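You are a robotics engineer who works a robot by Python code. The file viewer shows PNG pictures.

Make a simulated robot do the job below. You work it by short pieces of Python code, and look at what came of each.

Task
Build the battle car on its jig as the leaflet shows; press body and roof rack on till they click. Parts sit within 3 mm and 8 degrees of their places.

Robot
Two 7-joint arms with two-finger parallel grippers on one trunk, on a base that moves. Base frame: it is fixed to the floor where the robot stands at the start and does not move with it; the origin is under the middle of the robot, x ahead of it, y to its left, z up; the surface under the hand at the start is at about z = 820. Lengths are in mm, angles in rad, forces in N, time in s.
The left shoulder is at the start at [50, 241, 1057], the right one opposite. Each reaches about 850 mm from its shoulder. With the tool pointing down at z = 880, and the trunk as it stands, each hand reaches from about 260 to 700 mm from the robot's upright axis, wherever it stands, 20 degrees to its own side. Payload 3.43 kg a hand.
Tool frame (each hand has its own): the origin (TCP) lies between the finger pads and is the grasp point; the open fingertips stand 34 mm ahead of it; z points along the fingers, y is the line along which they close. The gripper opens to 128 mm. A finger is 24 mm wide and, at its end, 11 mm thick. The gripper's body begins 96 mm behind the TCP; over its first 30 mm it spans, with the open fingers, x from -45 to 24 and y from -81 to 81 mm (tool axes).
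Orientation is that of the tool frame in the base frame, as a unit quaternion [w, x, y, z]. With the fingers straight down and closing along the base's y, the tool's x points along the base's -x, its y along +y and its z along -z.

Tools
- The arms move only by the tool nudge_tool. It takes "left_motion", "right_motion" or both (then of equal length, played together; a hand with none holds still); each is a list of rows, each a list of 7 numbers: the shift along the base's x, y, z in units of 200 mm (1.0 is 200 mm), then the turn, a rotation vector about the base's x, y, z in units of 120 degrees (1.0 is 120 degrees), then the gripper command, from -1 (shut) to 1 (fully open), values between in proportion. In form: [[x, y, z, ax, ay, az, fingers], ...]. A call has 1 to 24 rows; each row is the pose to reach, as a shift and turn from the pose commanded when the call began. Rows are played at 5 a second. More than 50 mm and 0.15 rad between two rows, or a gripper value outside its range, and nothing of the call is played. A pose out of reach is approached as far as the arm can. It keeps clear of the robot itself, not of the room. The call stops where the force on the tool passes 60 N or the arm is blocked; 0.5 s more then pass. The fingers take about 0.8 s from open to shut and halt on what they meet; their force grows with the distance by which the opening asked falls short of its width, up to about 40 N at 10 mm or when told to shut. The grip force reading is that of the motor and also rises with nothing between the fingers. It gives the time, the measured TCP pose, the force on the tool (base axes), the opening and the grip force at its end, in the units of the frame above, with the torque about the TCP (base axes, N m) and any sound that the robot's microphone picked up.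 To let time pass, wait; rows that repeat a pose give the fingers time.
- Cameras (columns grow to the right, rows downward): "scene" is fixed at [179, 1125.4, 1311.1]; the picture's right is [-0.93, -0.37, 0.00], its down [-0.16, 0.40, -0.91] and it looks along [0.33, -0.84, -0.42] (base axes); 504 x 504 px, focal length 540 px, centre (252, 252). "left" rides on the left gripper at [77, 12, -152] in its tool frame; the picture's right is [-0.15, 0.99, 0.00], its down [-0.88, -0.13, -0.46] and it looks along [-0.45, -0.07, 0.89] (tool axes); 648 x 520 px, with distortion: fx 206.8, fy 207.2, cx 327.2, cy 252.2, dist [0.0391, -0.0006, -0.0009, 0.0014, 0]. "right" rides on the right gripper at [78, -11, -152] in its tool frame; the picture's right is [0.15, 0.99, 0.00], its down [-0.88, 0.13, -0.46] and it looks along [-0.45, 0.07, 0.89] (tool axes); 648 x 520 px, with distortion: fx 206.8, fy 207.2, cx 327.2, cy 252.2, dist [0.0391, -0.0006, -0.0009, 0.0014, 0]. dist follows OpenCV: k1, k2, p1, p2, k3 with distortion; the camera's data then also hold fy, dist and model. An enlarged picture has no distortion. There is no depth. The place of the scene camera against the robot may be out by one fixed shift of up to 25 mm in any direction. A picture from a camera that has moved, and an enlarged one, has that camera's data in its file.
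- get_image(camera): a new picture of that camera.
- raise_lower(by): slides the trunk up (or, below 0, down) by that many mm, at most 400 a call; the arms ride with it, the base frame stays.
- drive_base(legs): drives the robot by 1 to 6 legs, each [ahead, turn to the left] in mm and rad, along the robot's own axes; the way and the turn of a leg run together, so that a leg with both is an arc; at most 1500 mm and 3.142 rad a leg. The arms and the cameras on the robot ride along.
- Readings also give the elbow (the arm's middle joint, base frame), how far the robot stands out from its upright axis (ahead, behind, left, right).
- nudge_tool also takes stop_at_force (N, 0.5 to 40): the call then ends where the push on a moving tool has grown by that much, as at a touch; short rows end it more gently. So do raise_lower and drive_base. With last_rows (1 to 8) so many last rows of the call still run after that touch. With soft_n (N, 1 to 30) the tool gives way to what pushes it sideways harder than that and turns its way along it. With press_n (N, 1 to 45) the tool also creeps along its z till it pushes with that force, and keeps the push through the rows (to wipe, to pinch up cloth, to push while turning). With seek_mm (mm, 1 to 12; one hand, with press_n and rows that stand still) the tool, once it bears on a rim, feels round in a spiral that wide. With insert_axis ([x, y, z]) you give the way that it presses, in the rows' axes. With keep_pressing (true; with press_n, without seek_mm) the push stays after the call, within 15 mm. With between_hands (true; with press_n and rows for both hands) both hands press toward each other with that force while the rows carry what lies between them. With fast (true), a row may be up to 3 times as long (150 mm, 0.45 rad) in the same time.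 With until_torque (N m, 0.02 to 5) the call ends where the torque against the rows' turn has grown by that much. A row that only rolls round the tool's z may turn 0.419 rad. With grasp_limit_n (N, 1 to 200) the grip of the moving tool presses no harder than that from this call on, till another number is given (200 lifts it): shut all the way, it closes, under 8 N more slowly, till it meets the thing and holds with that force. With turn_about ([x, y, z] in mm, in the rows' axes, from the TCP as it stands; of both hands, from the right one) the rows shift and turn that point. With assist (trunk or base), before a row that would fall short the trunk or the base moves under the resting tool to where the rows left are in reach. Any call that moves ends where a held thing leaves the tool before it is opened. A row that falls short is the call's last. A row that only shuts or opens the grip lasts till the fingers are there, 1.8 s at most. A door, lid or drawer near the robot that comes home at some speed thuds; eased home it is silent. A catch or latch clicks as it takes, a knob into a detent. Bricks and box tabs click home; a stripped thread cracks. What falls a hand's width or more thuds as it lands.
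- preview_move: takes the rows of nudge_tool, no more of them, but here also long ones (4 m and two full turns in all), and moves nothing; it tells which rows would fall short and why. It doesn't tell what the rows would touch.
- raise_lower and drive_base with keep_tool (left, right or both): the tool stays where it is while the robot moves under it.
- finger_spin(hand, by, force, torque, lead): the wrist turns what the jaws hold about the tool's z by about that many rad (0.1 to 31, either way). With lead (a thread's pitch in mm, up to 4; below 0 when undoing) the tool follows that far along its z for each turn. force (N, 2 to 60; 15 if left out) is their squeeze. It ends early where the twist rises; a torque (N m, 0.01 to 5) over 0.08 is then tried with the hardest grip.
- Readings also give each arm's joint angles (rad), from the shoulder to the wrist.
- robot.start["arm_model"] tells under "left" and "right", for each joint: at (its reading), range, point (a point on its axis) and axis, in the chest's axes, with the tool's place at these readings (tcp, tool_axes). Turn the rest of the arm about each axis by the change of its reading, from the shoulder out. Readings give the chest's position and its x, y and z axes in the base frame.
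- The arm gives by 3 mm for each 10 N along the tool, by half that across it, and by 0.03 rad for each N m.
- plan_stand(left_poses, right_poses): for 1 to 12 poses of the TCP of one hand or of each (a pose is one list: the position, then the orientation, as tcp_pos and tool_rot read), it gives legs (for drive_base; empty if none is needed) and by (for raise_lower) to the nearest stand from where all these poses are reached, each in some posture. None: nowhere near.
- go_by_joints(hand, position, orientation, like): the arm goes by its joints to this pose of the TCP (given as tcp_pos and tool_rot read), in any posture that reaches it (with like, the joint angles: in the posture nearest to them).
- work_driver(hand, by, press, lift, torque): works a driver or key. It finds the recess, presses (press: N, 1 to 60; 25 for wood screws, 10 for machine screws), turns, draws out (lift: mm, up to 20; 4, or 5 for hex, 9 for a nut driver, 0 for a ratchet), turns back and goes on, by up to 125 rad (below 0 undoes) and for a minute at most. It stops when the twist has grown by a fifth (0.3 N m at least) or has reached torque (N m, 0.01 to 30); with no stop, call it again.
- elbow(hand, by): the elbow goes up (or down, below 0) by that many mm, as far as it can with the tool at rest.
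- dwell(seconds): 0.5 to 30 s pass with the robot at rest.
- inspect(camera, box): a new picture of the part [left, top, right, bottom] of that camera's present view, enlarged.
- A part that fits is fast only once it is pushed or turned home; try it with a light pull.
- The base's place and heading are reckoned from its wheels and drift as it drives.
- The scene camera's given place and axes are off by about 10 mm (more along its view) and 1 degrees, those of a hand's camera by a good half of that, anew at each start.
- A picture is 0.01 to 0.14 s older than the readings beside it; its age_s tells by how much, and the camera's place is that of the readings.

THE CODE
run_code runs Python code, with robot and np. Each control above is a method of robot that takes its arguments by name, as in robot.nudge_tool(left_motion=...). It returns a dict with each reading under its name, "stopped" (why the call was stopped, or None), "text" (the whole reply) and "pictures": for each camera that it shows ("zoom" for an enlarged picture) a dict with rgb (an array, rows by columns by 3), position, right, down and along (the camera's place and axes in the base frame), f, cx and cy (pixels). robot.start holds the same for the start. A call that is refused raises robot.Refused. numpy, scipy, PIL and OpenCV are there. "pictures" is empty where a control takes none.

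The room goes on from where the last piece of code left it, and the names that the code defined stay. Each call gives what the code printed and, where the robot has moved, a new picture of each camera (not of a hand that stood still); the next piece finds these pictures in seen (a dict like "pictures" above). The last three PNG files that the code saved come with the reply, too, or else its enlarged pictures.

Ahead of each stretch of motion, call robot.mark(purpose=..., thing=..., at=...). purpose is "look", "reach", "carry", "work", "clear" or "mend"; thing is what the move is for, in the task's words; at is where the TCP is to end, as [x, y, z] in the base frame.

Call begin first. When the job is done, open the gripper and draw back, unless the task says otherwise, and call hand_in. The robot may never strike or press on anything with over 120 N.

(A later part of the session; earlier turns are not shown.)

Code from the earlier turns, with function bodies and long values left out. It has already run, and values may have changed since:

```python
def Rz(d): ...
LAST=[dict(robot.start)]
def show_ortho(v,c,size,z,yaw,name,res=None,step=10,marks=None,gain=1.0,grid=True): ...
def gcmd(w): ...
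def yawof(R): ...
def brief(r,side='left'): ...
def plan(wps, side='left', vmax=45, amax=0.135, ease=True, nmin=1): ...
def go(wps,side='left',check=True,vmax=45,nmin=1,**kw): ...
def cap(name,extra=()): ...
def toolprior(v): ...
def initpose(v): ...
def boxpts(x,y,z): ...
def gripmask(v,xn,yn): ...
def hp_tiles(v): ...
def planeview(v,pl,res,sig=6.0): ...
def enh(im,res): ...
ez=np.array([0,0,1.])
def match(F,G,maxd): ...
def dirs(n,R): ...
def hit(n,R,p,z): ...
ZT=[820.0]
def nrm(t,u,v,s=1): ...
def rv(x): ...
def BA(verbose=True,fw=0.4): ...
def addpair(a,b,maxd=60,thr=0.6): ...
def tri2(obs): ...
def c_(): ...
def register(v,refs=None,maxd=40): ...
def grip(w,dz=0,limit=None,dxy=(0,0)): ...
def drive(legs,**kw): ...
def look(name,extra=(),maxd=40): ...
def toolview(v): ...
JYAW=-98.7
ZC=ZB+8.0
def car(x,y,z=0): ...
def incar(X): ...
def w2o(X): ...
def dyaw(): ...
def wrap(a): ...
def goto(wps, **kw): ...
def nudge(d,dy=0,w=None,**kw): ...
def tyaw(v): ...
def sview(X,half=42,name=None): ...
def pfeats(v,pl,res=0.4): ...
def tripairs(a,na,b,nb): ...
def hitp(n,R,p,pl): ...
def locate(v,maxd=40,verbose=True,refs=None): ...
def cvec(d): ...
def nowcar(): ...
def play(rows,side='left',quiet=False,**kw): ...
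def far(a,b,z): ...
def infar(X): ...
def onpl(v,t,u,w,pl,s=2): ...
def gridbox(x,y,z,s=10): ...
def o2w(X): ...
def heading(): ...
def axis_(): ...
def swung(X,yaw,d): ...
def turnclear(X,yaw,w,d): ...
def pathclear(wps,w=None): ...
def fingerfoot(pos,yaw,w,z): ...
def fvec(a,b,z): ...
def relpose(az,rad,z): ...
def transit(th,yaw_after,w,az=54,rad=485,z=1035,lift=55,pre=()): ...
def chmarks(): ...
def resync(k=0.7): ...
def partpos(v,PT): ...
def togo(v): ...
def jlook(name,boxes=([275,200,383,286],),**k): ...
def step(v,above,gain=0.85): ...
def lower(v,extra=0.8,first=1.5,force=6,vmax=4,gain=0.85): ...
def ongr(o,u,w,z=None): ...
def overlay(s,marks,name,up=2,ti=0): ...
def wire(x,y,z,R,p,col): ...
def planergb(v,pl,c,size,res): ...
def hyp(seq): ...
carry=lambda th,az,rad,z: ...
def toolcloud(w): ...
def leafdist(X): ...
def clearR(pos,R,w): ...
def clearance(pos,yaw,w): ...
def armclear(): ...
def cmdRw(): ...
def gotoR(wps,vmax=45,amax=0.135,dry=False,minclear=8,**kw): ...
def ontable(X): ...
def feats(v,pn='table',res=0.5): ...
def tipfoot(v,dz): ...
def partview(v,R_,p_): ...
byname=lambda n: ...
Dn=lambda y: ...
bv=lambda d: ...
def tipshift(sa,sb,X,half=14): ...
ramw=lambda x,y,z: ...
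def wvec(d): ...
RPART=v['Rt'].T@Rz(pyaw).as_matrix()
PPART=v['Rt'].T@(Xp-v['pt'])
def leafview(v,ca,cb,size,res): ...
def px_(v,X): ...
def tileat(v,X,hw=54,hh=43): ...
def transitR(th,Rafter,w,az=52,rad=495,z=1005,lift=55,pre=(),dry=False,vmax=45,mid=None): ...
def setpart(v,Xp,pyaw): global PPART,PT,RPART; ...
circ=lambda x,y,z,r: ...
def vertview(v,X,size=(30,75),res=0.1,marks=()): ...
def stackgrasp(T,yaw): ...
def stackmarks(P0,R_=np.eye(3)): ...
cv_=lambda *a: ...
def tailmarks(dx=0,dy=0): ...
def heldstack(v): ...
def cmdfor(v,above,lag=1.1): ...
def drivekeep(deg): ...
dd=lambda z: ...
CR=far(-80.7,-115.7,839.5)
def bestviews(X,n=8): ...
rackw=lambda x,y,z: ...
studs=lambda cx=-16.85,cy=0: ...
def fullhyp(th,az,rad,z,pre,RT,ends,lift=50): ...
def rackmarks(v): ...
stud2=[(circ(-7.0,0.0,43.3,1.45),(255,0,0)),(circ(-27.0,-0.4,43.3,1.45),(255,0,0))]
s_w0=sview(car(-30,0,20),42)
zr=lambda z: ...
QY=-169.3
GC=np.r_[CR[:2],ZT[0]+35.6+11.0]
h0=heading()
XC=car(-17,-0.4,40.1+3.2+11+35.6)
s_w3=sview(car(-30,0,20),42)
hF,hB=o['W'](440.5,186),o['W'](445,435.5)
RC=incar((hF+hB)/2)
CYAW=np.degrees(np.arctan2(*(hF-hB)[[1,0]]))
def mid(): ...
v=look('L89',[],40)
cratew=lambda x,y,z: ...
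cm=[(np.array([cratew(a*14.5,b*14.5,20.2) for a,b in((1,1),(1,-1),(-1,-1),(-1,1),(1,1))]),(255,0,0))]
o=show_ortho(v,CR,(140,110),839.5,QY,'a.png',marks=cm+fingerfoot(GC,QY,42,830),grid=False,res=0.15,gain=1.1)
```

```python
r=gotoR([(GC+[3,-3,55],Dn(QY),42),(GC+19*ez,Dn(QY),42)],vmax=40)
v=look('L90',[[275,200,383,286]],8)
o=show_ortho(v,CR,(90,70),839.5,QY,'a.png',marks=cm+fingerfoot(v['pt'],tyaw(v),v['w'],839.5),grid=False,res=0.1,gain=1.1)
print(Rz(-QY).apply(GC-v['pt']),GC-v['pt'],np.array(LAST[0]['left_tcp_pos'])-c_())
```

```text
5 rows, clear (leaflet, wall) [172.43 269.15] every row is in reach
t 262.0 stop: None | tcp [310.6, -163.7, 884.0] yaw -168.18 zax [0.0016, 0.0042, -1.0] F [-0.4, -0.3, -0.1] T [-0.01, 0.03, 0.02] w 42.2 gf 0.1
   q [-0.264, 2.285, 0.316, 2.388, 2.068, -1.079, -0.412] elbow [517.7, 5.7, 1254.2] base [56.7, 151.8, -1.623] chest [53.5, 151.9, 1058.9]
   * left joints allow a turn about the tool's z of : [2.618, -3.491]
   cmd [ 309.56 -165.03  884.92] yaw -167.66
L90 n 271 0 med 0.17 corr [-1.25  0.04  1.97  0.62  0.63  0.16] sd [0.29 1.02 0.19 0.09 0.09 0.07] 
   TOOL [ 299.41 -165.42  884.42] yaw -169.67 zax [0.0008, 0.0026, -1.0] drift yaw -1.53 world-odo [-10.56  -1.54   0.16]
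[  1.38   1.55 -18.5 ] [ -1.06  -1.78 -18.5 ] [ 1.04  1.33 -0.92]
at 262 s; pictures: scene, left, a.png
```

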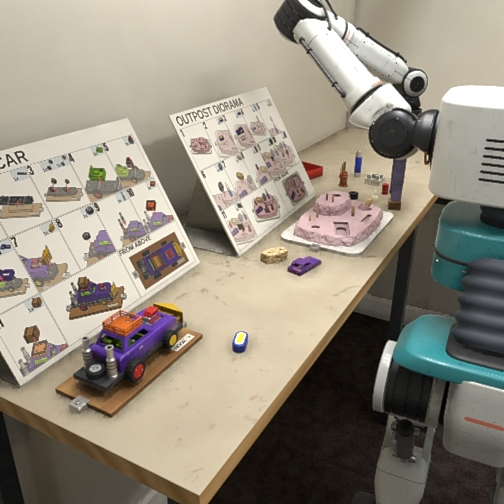

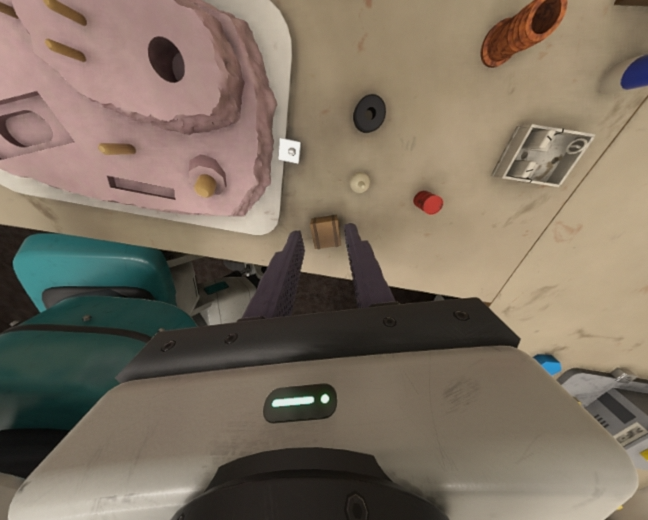

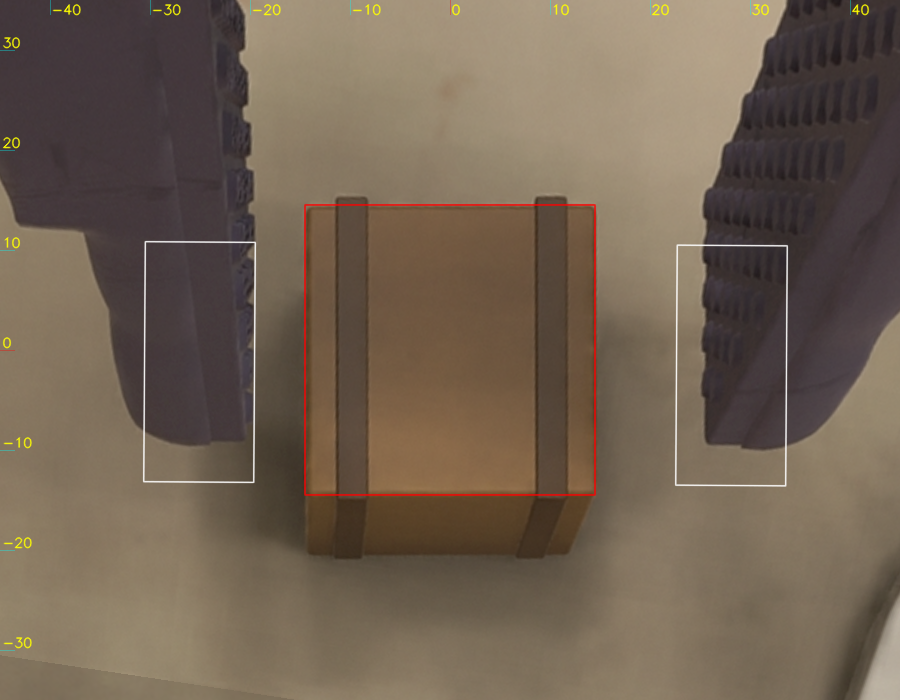

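```python
d=GC-v['pt']; g=0.5
r=go([(c_()+wvec([d[0]*g,d[1]*g,-6]),0,42),(c_()+wvec([d[0]*g,d[1]*g,d[2]-0.3]),0,42)],vmax=10,stop_at_force=6)
v=look('L91',[[275,200,383,286]],8); e=Rz(-QY).apply(GC-v['pt']); print(e)
if not r['stopped'] and abs(e[1])<1.6 and -1.3<e[2]<0.8:
    r=grip(0,0,18); v=look('L92',[[275,200,383,286]],8)
o=show_ortho(v,CR,(66,50),839.5,QY,'a.png',marks=cm+fingerfoot(v['pt'],tyaw(v),v['w'],839.5),grid=False,res=0.07,gain=1.3)
```

```text
t 263.2 stop: None | tcp [308.9, -166.6, 864.9] yaw -168.18 zax [0.0016, 0.0042, -1.0] F [-0.1, 0.1, -0.6] T [0.01, 0.01, 0.01] w 42.2 gf 0.1
   q [-0.321, 2.314, 0.297, 2.393, 2.023, -1.007, -0.389] elbow [513.1, -7.5, 1255.2] base [56.7, 151.8, -1.623] chest [53.6, 152.0, 1058.9]
   * left joints allow a turn about the tool's z of : [2.618, -3.491]
   cmd [ 309.05 -165.93  866.11] yaw -167.66
L91 n 157 0 med 0.19 corr [-2.   -0.09  0.98  0.28 -0.58  1.13] sd [0.89 1.21 0.48 0.14 0.1  0.24] 
   TOOL [ 298.06 -167.58  866.63] yaw -169.62 zax [0.0011, 0.002, -1.0] drift yaw -1.47 world-odo [-10.32  -2.08   1.13]
[-0.36 -0.33 -0.72]
t 264.5 stop: None | tcp [308.9, -166.6, 864.8] yaw -168.18 zax [0.0016, 0.0042, -1.0] F [-0.3, -0.1, 0.4] T [0.03, 0.0, 0.01] w 28.8 gf 15.1
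   q [-0.321, 2.314, 0.297, 2.393, 2.023, -1.007, -0.389] elbow [513.1, -7.5, 1255.2] base [56.7, 151.8, -1.623] chest [53.5, 152.0, 1058.9]
   * left_mean force : [-0.1, 0.06, 0.12]
   * right_mean force : [-0.12, 0.11, -0.04]
   * left joints allow a turn about the tool's z of : [2.618, -3.491]
   cmd [ 309.05 -165.93  866.11] yaw -167.66
L92 n 181 0 med 0.18 corr [-1.61  0.19 -0.29 -0.18 -0.01  1.09] sd [0.37 1.11 0.25 0.09 0.09 0.08] 
   TOOL [ 297.89 -167.59  866.49] yaw -169.64 zax [0.0009, 0.0024, -1.0] drift yaw -1.49 world-odo [-10.5   -2.09   1.09]
at 265 s; pictures: scene, left, a.png
```

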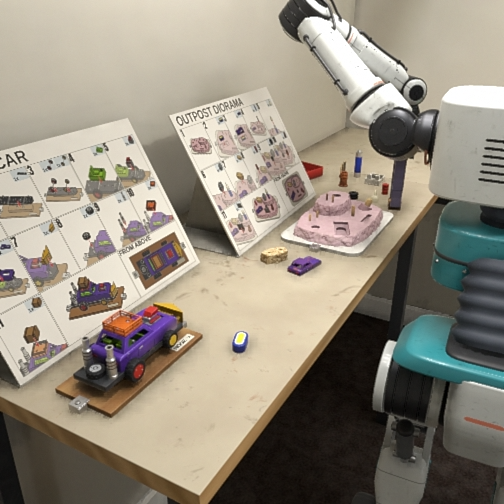

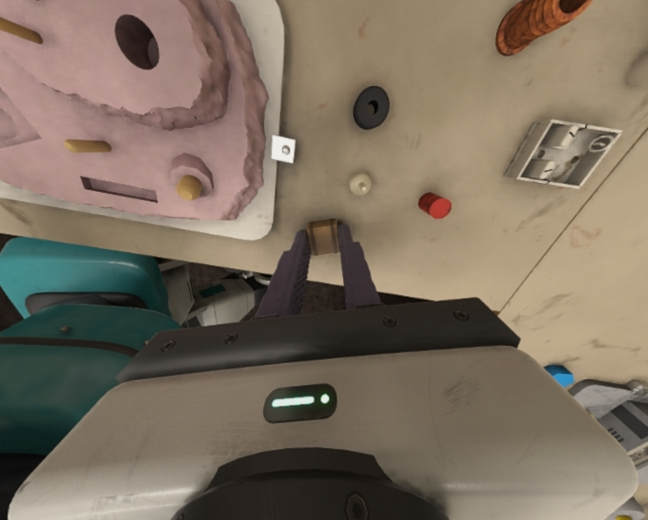

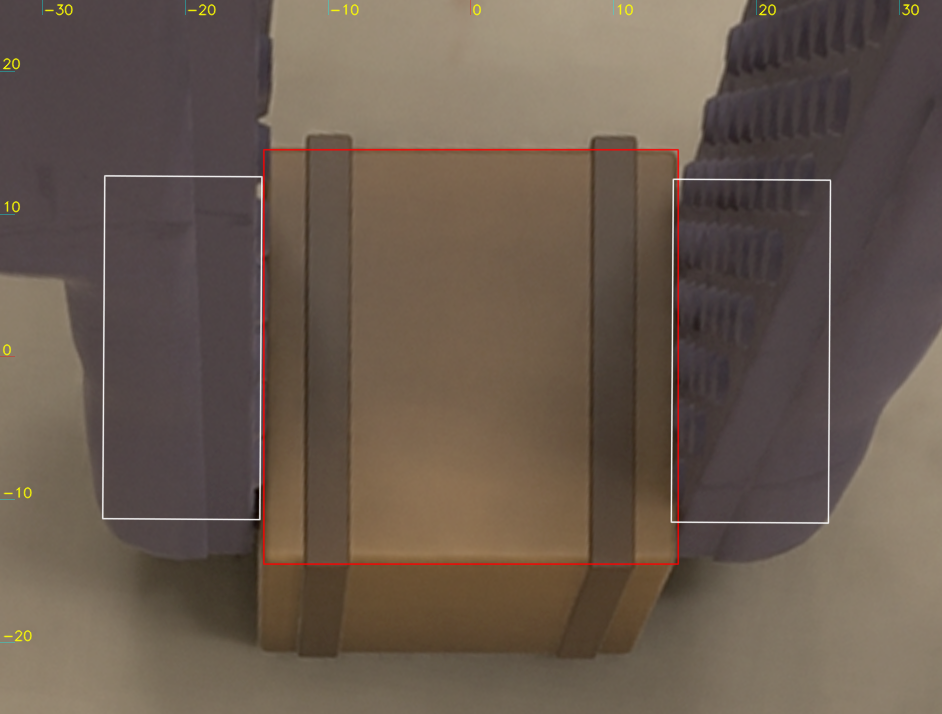

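```python
Xp=o['W'](470.5,355.5); Xp[2]=ZT[0]; setpart(v,Xp,QY-0.25)
TY=CYAW+90-0.1; RT=Dn(TY); TG=np.array([-16.9,-0.45,43.3]); XT=car(*TG)-RT.apply(PPART)
h0=heading(); p=o2w(c_())
for th,az,rad in ((-24,56,485),(-20,54,485),(-16,52,480)):
    print(th,fullhyp(th,az,rad,1003,[],RT,[XT+cv_(14,-4,50),XT+22*ez,XT,XT+60*ez,XT+cv_(100,-130,90)]))
    _=transitR(th,RT,0,az=az,rad=rad,z=1003,lift=70,dry=True)
```

```text
PT [ -0.4   -0.21 -47.18] part yaw in hand 0.09
-24 every row is in reach
turn clear 47.452576825308135 carry [-123.3    12.07 1003.  ] [754.51 -11.92 154.  ] after [-679.88  -44.27 1003.  ] [197.65 -65.34 154.  ]
15 rows, clear (leaflet, wall) [108.9  228.05] every row is in reach
-20 every row is in reach
turn clear 47.12807738506129 carry [-108.71    3.49 1003.  ] [769.06 -20.57 154.  ] after [-692.46  -55.59 1003.  ] [185.01 -76.6  154.  ]
14 rows, clear (leaflet, wall) [117.13 236.8 ] every row is in reach
-16 every row is in reach
turn clear 51.172205712855245 carry [ -97.18   -9.76 1003.  ] [780.53 -33.89 154.  ] after [-701.1   -70.89 1003.  ] [176.29 -91.85 154.  ]
14 rows, clear (leaflet, wall) [129.4  250.56] every row is in reach
at 265 s; pictures: scene
```

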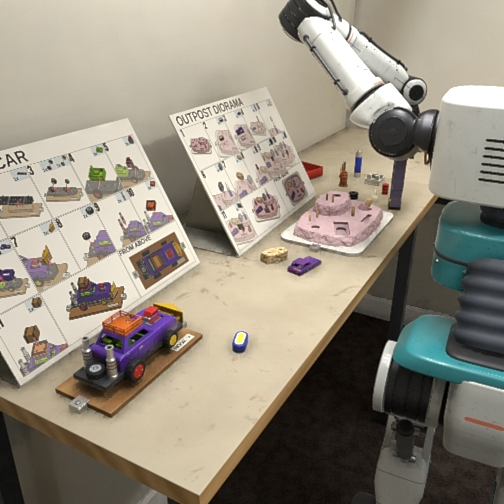

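```python
robot.mark(purpose='carry',thing='wooden crate',at=[float(a) for a in w2o(XT)])
HELD=[boxpts((-17,17),(-17,17),(24,50))]
r=transitR(-23,RT,0,az=56,rad=490,z=1003,lift=25,pre=[(p+[10,0,85],Rz(25)*cmdRw(),0)])
v=look('L93',[[275,200,383,286]],40); resync(); tileat(v,car(-17,0,43))
print(incar(v['pt']))
sq=lambda hx,hy,z:np.array([[a*hx,b*hy,z] for a,b in((1,1),(1,-1),(-1,-1),(-1,1),(1,1))],float)
o=show_ortho(partview(v,RPART,PPART),[0,0],(66,50),20.2,0,'a.png',marks=[(sq(14.4,14.4,20.2),(255,0,0)),(sq(14.4,14.4,0),(0,255,255))],grid=False,res=0.1)
```

```text
turn clear 42.97570575780321 carry [-120.84   16.43 1003.  ] [756.99  -7.58 154.  ] after [-689.56  -46.16 1003.  ] [187.96 -67.18 154.  ]
14 rows, clear (leaflet, wall) [105.28 223.71] every row is in reach
t 267.6 stop: None | tcp [444.9, -142.0, 1002.7] yaw -78.14 zax [-0.0075, 0.0035, -1.0] F [-0.1, 0.2, 0.3] T [0.02, 0.01, 0.0] w 28.8 gf 14.9
   q [0.431, 2.309, -0.209, 2.122, 2.304, -1.48, 0.534] elbow [526.1, 150.0, 1254.5] base [56.7, 151.8, -1.623] chest [53.5, 151.9, 1058.9]
   * left joints allow a turn about the tool's z of : [3.84, -2.618]
   cmd [ 445.08 -142.56 1003.  ] yaw -77.72
t 271.0 stop: None | tcp [459.6, 427.6, 1001.5] yaw -6.77 zax [-0.0042, -0.0038, -1.0] F [0.2, 0.0, 0.3] T [-0.01, 0.02, 0.01] w 28.8 gf 14.7
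   q [0.433, 2.307, -0.211, 2.124, 2.302, -1.478, 0.534] elbow [211.1, 595.5, 1253.6] base [54.4, 151.4, -0.377] chest [53.6, 152.1, 1058.9]
   cmd by odometry [ 458.22  428.36 1003.  ] -6.452156119941772 heading -21.685434900693053
L93 n 438 0 med 0.18 corr [ 0.17 -1.11 15.65 -5.16  3.83  0.31] sd [0.38 0.6  0.17 0.12 0.09 0.11] 
   TOOL [ 458.05  425.55 1002.49] yaw -7.32 zax [-0.0035, -0.005, -1.0] drift yaw -0.59 world-odo [-0.3  -2.36  0.31]
[186.37 -71.71 153.49]
at 271 s; pictures: scene, right, left, a.png
```

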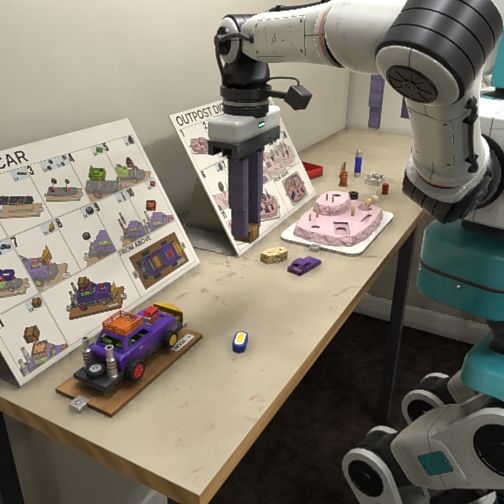

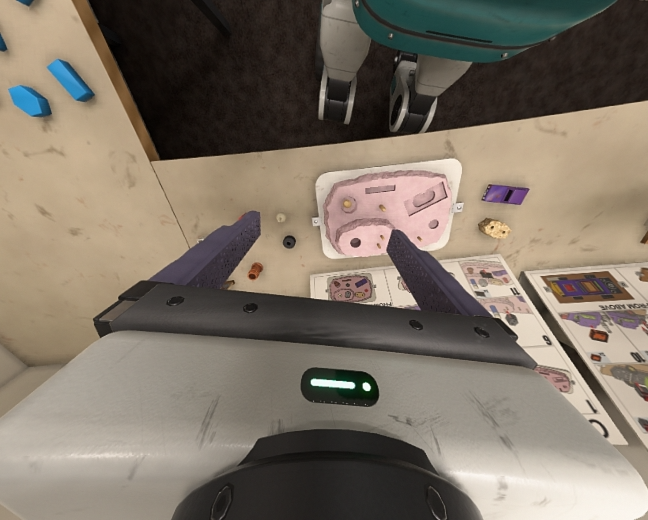

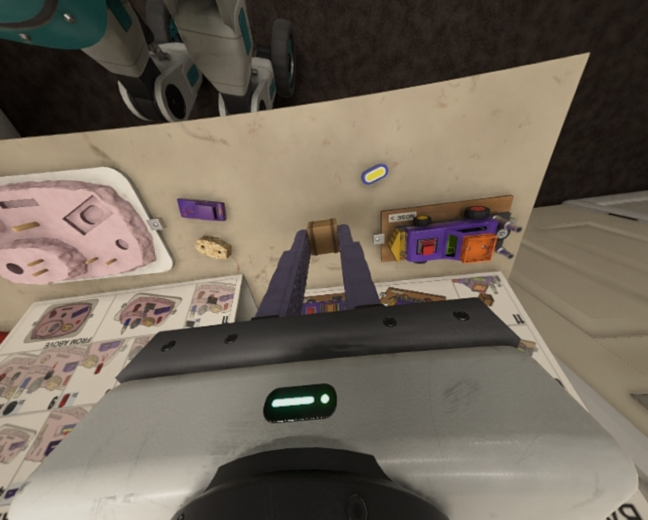

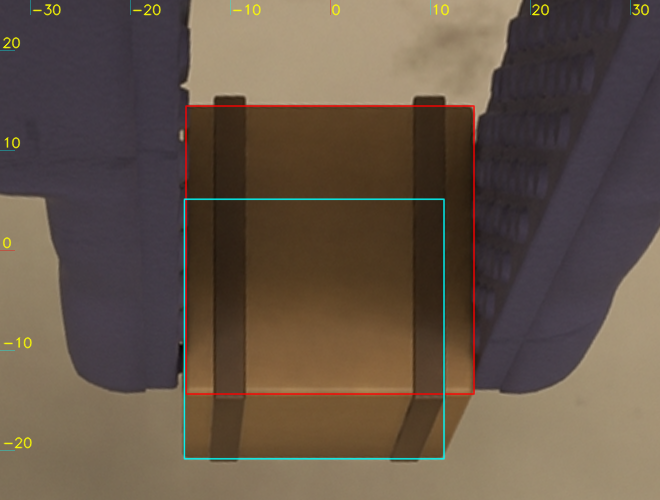

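```python
r=gotoR([(XT+cv_(14,-4,46),RT,0),(XT+cv_(0,0,22),RT,0)])
v=jlook('L94',[[275,200,383,286],[275,140,383,226]])
rk=lambda P:car(-16.9,-0.45,40.1)+Rz(CYAW).apply(P)
def cratemarks(v): return [(v['pt']+(PPART+sq(14.4,14.4,z)@RPART.T)@v['Rt'].T,(0,255,255)) for z in (0,20.2)]+[(rk(sq(17.75,18.7,0)),(0,255,0)),(rk(sq(16.75,17.7,11.5)),(0,0,255))]
o=show_ortho(v,car(-17,-5,0),(80,70),ZC+51,JYAW+90,'a.png',marks=cratemarks(v),grid=False,res=0.07,gain=1.4)
s=sview(car(-17,0,55),26,'b.png'); print(np.array(LAST[0]['left_tcp_pos'])-c_())
```

```text
7 rows, clear (leaflet, wall) [120.52 241.79] every row is in reach
t 272.7 stop: None | tcp [556.0, 618.2, 960.1] yaw -7.45 zax [-0.0023, -0.0039, -1.0] F [1.3, 0.2, 0.1] T [-0.01, 0.0, 0.02] w 28.8 gf 14.7
   q [0.403, 2.065, -0.501, 1.511, 2.03, -1.555, -0.033] elbow [257.1, 631.3, 1191.6] base [54.4, 151.4, -0.377] chest [53.6, 152.0, 1058.9]
   * left joints allow a turn about the tool's z of : [2.967, -3.491]
   cmd [557.98 619.25 961.48] yaw -7.17
L94 n 882 71 med 0.15 corr [-0.64  0.04  1.75  0.17 -0.59  0.39] sd [0.38 0.54 0.29 0.15 0.07 0.14] 
   TOOL [557.68 614.12 960.33] yaw -7.87 zax [-0.003, -0.0045, -1.0] drift yaw -0.49 world-odo [ 1.83 -3.97  0.39]
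PART [-14.66  -2.25  64.15] to go [ -2.24   1.8  -20.85] dyaw 0.11
[-1.98 -1.05 -1.38]
at 273 s; pictures: scene, left, a.png, b.png
```

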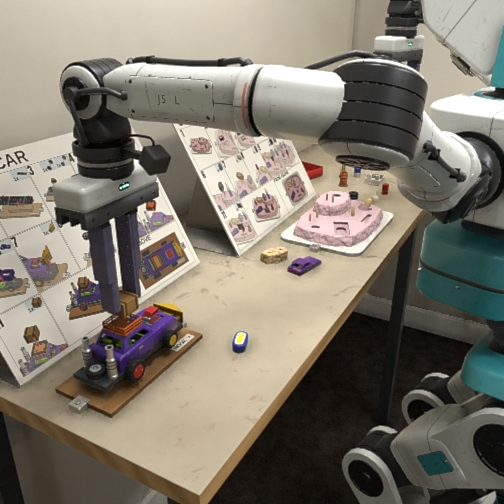

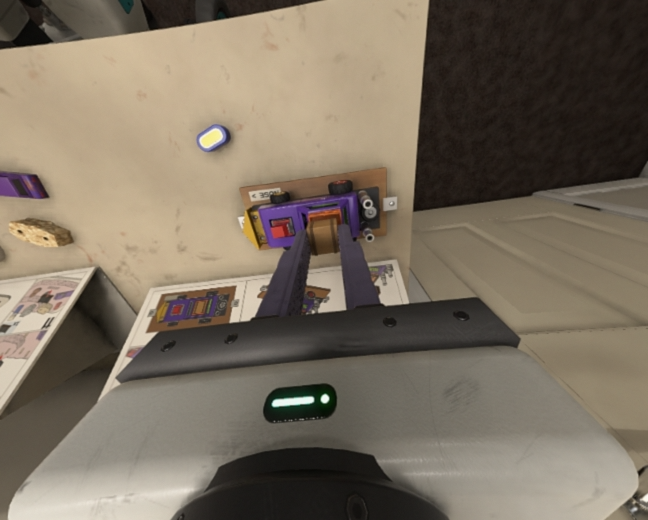

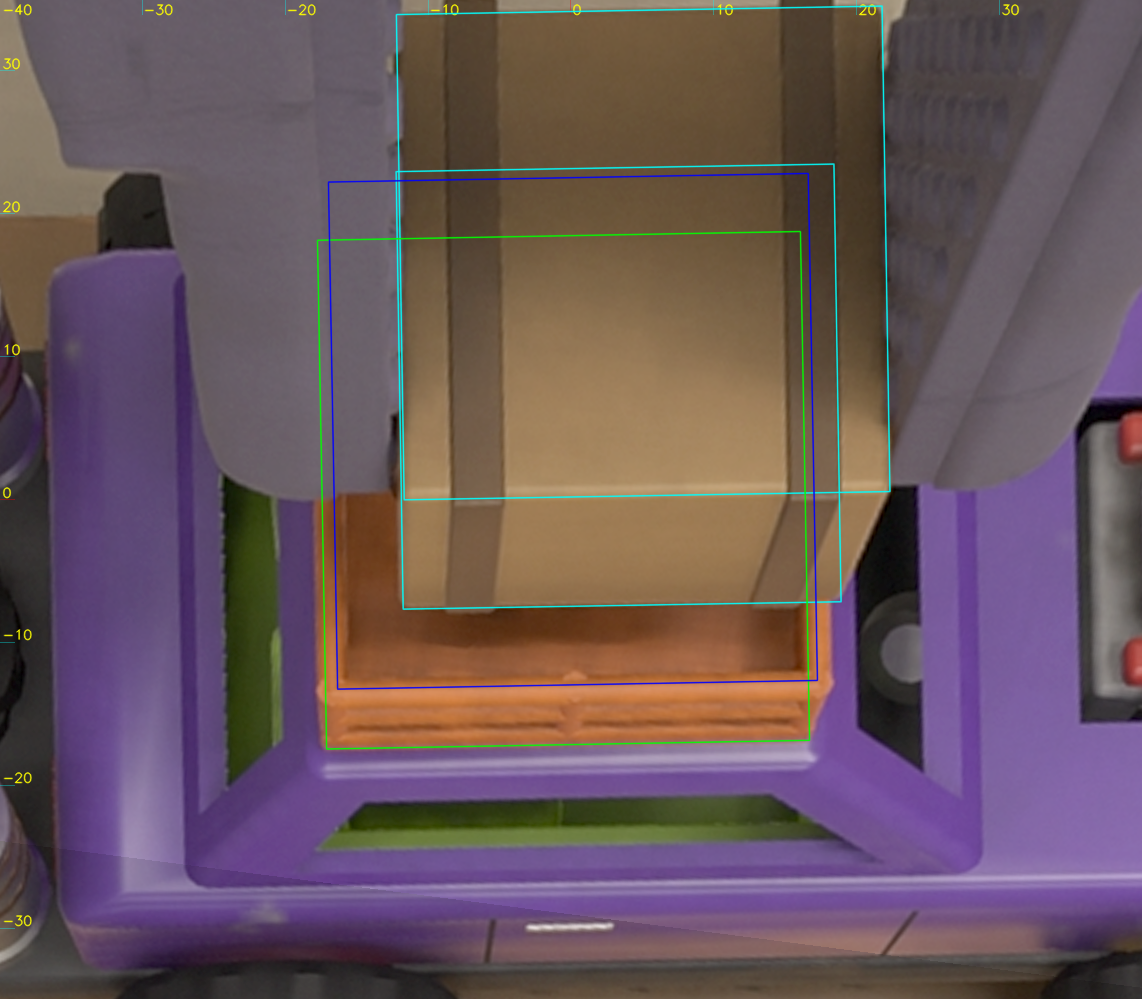

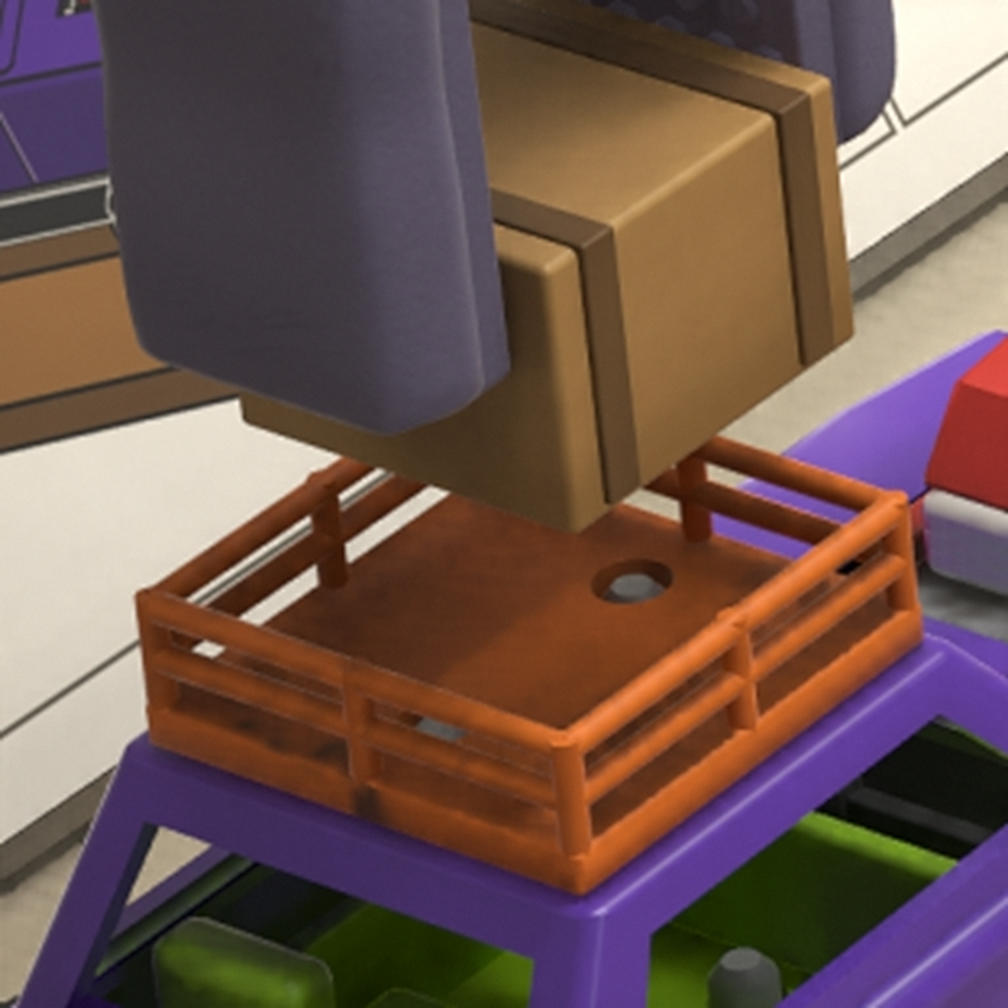

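```python
TG=np.array([-17.05,-0.45,43.3]); d=togo(v)
r=go([(c_()+cvec([d[0]*0.65,d[1]*0.5,d[2]+10.2]),0,0)],vmax=6,check=False)
v=jlook('L95',[[275,200,383,286]])
o=show_ortho(v,car(-17,-5,0),(70,60),ZC+51,JYAW+90,'a.png',marks=cratemarks(v),grid=False,res=0.08,gain=1.4)
s=sview(car(-17,0,55),26,'b.png'); print(np.array(LAST[0]['left_tcp_pos'])-c_())
```

```text
PART [-14.66  -2.25  64.15] to go [ -2.39   1.8  -20.85] dyaw 0.11
t 273.6 stop: None | tcp [558.0, 619.5, 952.4] yaw -7.45 zax [-0.0003, -0.004, -1.0] F [-0.1, -0.1, 1.1] T [0.0, -0.02, -0.01] w 28.8 gf 15.3
   q [0.412, 2.058, -0.525, 1.518, 2.019, -1.536, -0.035] elbow [255.8, 628.7, 1190.2] base [54.4, 151.4, -0.377] chest [53.5, 151.9, 1058.9]
   * left joints allow a turn about the tool's z of : [2.967, -3.491]
   cmd [559.09 620.66 950.82] yaw -7.17
L95 n 850 72 med 0.15 corr [-0.89  0.94 -0.05 -0.73 -0.07 -0.66] sd [0.39 0.55 0.28 0.14 0.07 0.14] 
   TOOL [557.97 616.32 952.04] yaw -7.85 zax [-0.0026, -0.0027, -1.0] drift yaw -0.49 world-odo [ 1.12 -4.04 -0.66]
PART [-16.96  -2.29  55.87] to go [ -0.09   1.84 -12.57] dyaw 0.09
[-1.09 -1.16  1.58]
at 274 s; pictures: scene, left, a.png, b.png
```

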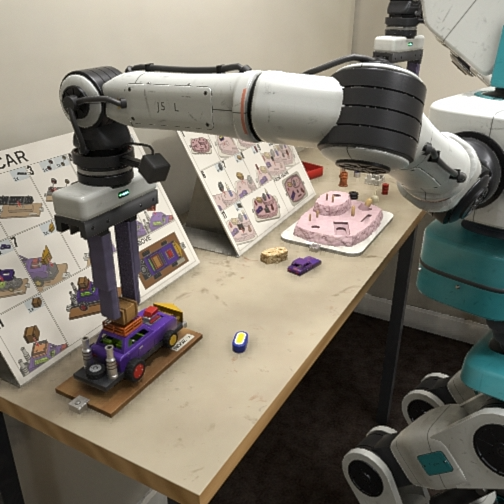

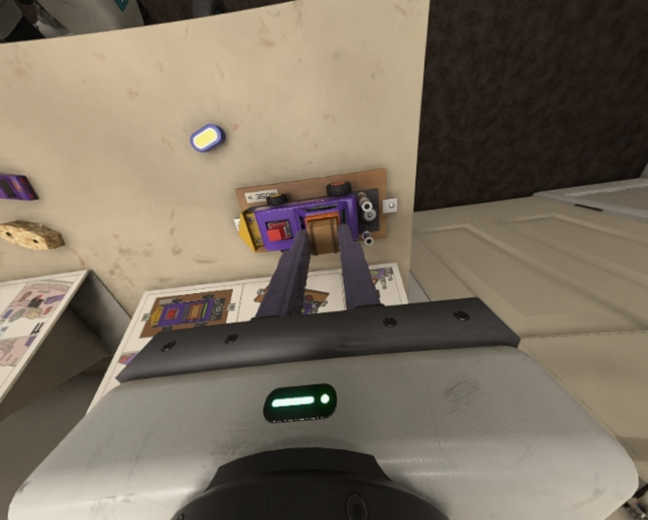

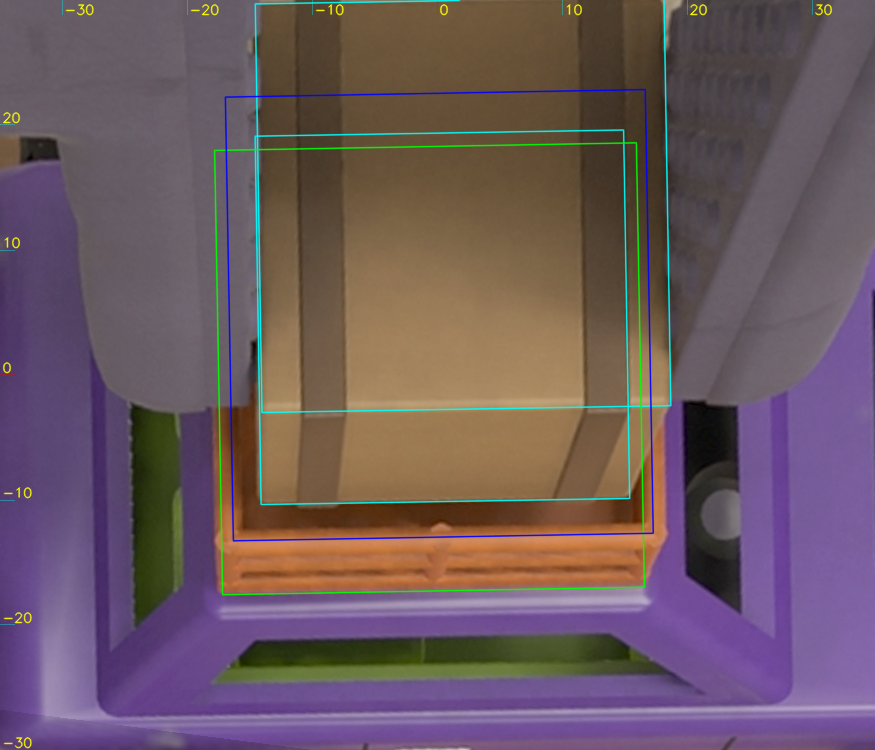

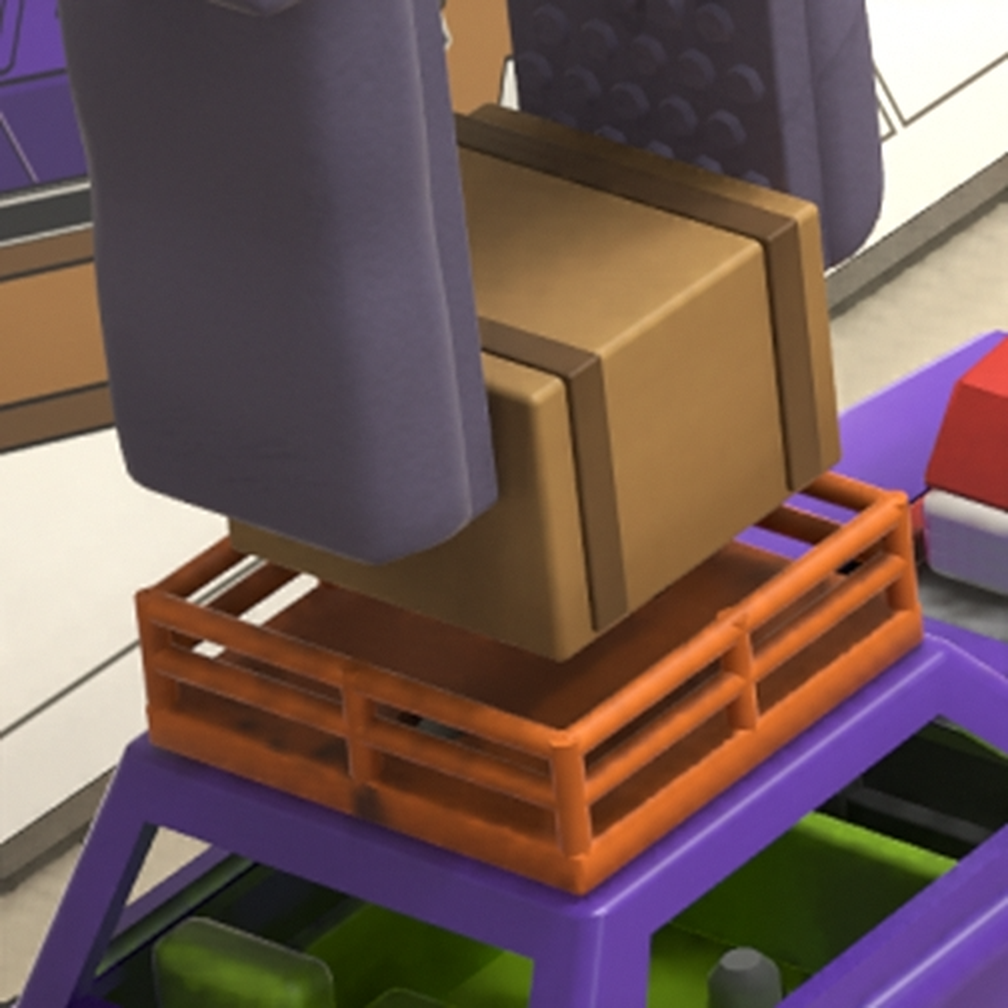

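```python
d=togo(v); dd=lambda z:list(cvec([0,1.6,z])/200)+[0,0,0,-1]
r=play([dd(-0.3),dd(-2),dd(-5),dd(-8.5),dd(-11),dd(-12.4)],stop_at_force=4)
v=jlook('L96',[[275,200,383,286]])
o=show_ortho(v,car(-17,0,0),(70,64),ZC+51,JYAW+90,'a.png',marks=cratemarks(v),grid=False,res=0.08,gain=1.4)
s_c0=sview(car(-17,0,55),26,'b.png'); print(np.array(LAST[0]['left_tcp_pos'])-c_())
```

```text
PART [-16.96  -2.29  55.87] to go [ -0.09   1.84 -12.57] dyaw 0.09
t 275.2 stop: None | tcp [560.2, 620.0, 939.2] yaw -7.34 zax [-0.0021, -0.0019, -1.0] F [0.1, -0.2, 2.3] T [0.01, 0.03, -0.03] w 28.8 gf 15.3
   q [0.396, 2.049, -0.543, 1.52, 2.018, -1.501, -0.035] elbow [259.0, 631.1, 1188.3] base [54.4, 151.4, -0.377] chest [53.3, 151.9, 1059.0]
   * left joints allow a turn about the tool's z of : [2.967, -3.491]
   cmd [560.68 620.43 938.42] yaw -7.17
L96 n 813 62 med 0.12 corr [-0.08  0.26 -0.48  0.11  1.13  0.3 ] sd [0.4  0.6  0.3  0.15 0.07 0.14] 
   TOOL [561.03 616.95 939.61] yaw -7.81 zax [-0.002, -0.0021, -1.0] drift yaw -0.52 world-odo [ 1.23 -2.94  0.3 ]
PART [-18.08   0.67  43.44] to go [ 1.03 -1.12 -0.14] dyaw 0.04
[-0.48 -0.43  0.78]
at 275 s; pictures: scene, left, a.png, b.png
```

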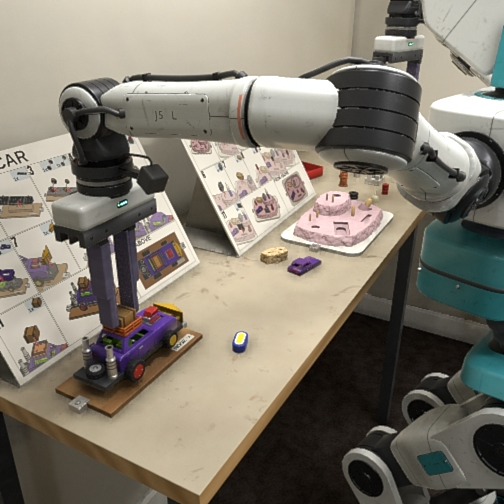

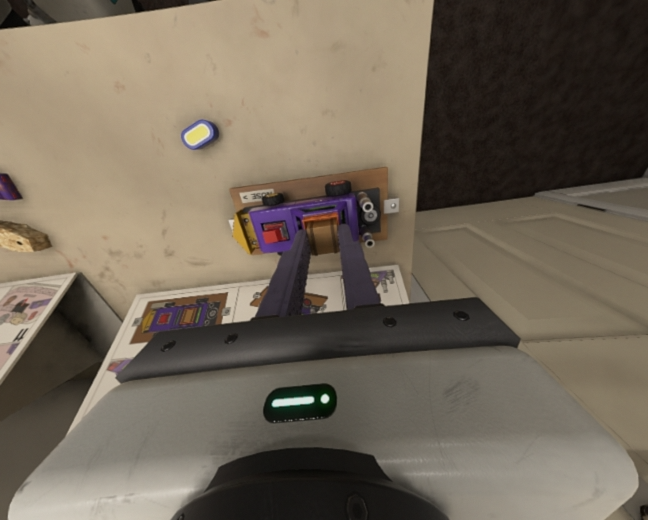

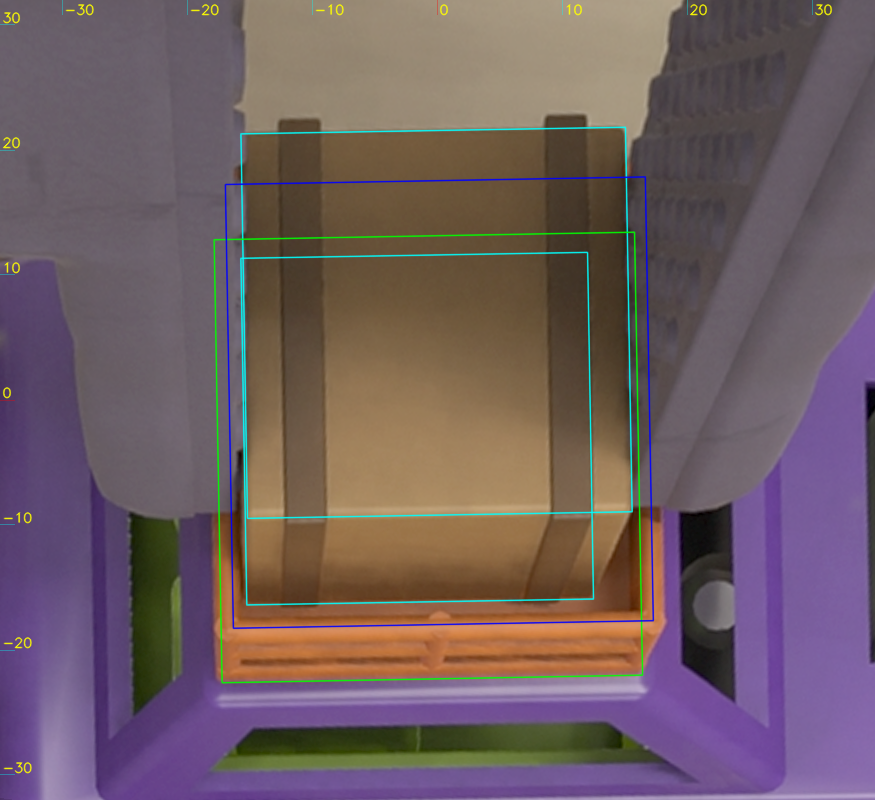

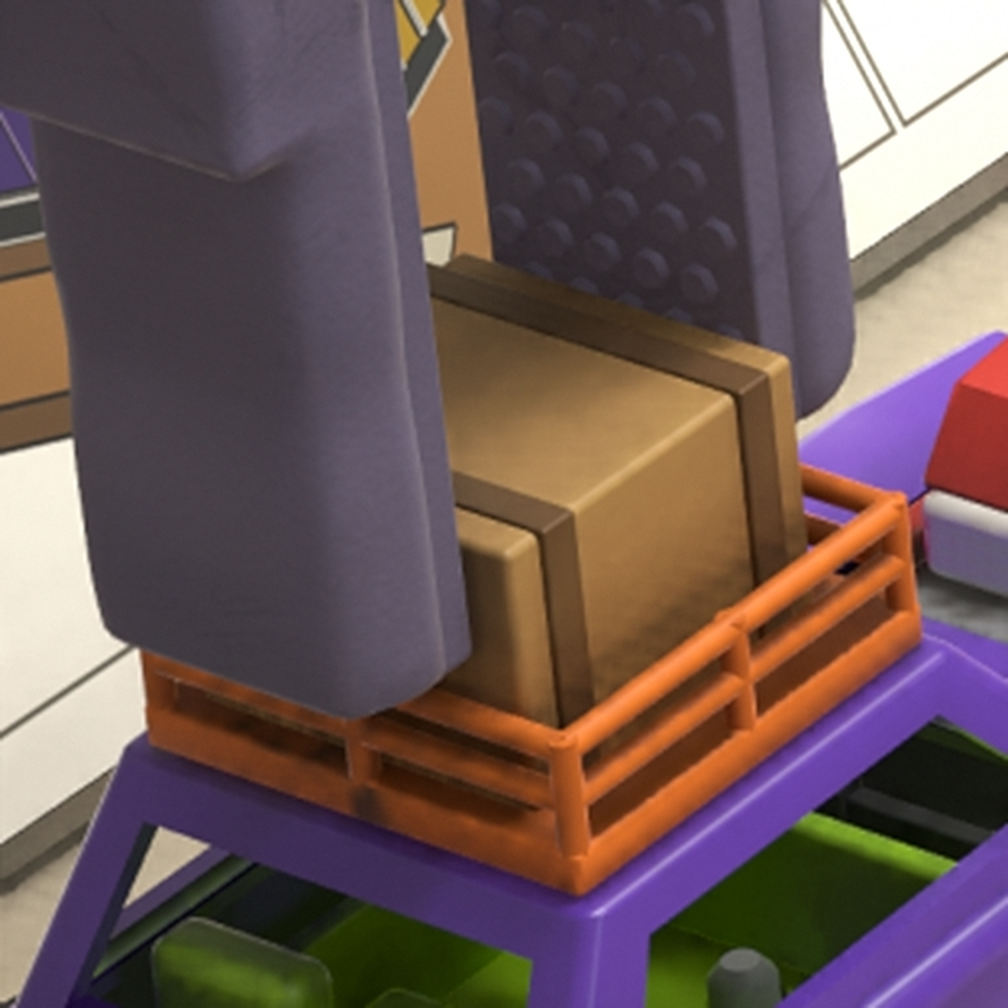

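```python
p=o2w(c_()); END=car(110,-95,158)
wps=[(p+[0,0,22],RT,41),(p+cv_(8,-6,48),RT,48),(END,RT,110)]
_=gotoR(wps,dry=True)
robot.mark(purpose='clear',thing='wooden crate',at=[float(a) for a in w2o(END)])
r=grip(41); HELD=[]
v97=look('L97',[[275,200,383,286]],8)
r=gotoR(wps)
v=look('L98',[],12)
for X in (car(-60,0,20),car(0,0,30),car(65,0,10)): tileat(v,X)
o=show_ortho(v,car(0,0,0),(260,130),ZC+15,JYAW+90,'a.png',grid=False,res=0.2,gain=1.3)
s=sview(car(-35,0,25),42,'b.png'); s=sview(car(40,0,15),42,'c.png')
```

```text
6 rows, clear (leaflet, wall) [117.36 239.81] every row is in reach
t 276.0 stop: None | tcp [559.3, 620.8, 937.7] yaw -7.45 zax [-0.0021, -0.0019, -1.0] F [0.5, -0.4, 0.0] T [0.02, -0.01, 0.02] w 41.1 gf 0.0
   q [0.396, 2.049, -0.546, 1.524, 2.018, -1.497, -0.035] elbow [259.0, 631.1, 1188.3] base [54.4, 151.4, -0.377] chest [53.5, 151.9, 1058.9]
   * left_mean force : [-0.3, 0.07, 0.95]
   * right_mean force : [-0.03, -0.04, 0.12]
   * left joints allow a turn about the tool's z of : [2.967, -3.491]
   cmd [560.68 620.43 938.42] yaw -7.17
L97 n 861 62 med 0.13 corr [ 0.37  0.57  1.09  0.7  -1.04  0.51] sd [0.39 0.6  0.29 0.14 0.06 0.14] 
   TOOL [561.05 616.84 938.41] yaw -7.85 zax [-0.0026, -0.0019, -1.0] drift yaw -0.46 world-odo [ 1.93 -3.97  0.51]
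6 rows, clear (leaflet, wall) [117.27 239.74] every row is in reach
t 277.7 stop: None | tcp [445.8, 508.0, 1008.4] yaw -7.34 zax [0.0016, -0.0061, -1.0] F [0.2, -0.3, 0.3] T [-0.01, 0.05, -0.03] w 109.6 gf 0.1
   q [0.691, 2.328, -0.506, 2.049, 2.224, -1.581, 0.29] elbow [163.6, 618.0, 1228.4] base [54.4, 151.4, -0.377] chest [53.5, 152.0, 1059.0]
   * left joints allow a turn about the tool's z of : [3.491, -2.793]
   cmd [ 445.55  507.62 1007.  ] yaw -7.31
L98 n 381 0 med 0.18 corr [ 1.74 -1.2  -1.15 -0.05  1.47 -0.45] sd [0.45 0.56 0.19 0.13 0.09 0.14] 
   TOOL [ 446.55  506.28 1008.09] yaw -7.84 zax [0.0003, -0.0043, -1.0] drift yaw -0.53 world-odo [ 0.98 -1.59 -0.45]
at 278 s; pictures: scene, left, a.png, b.png, c.png
```

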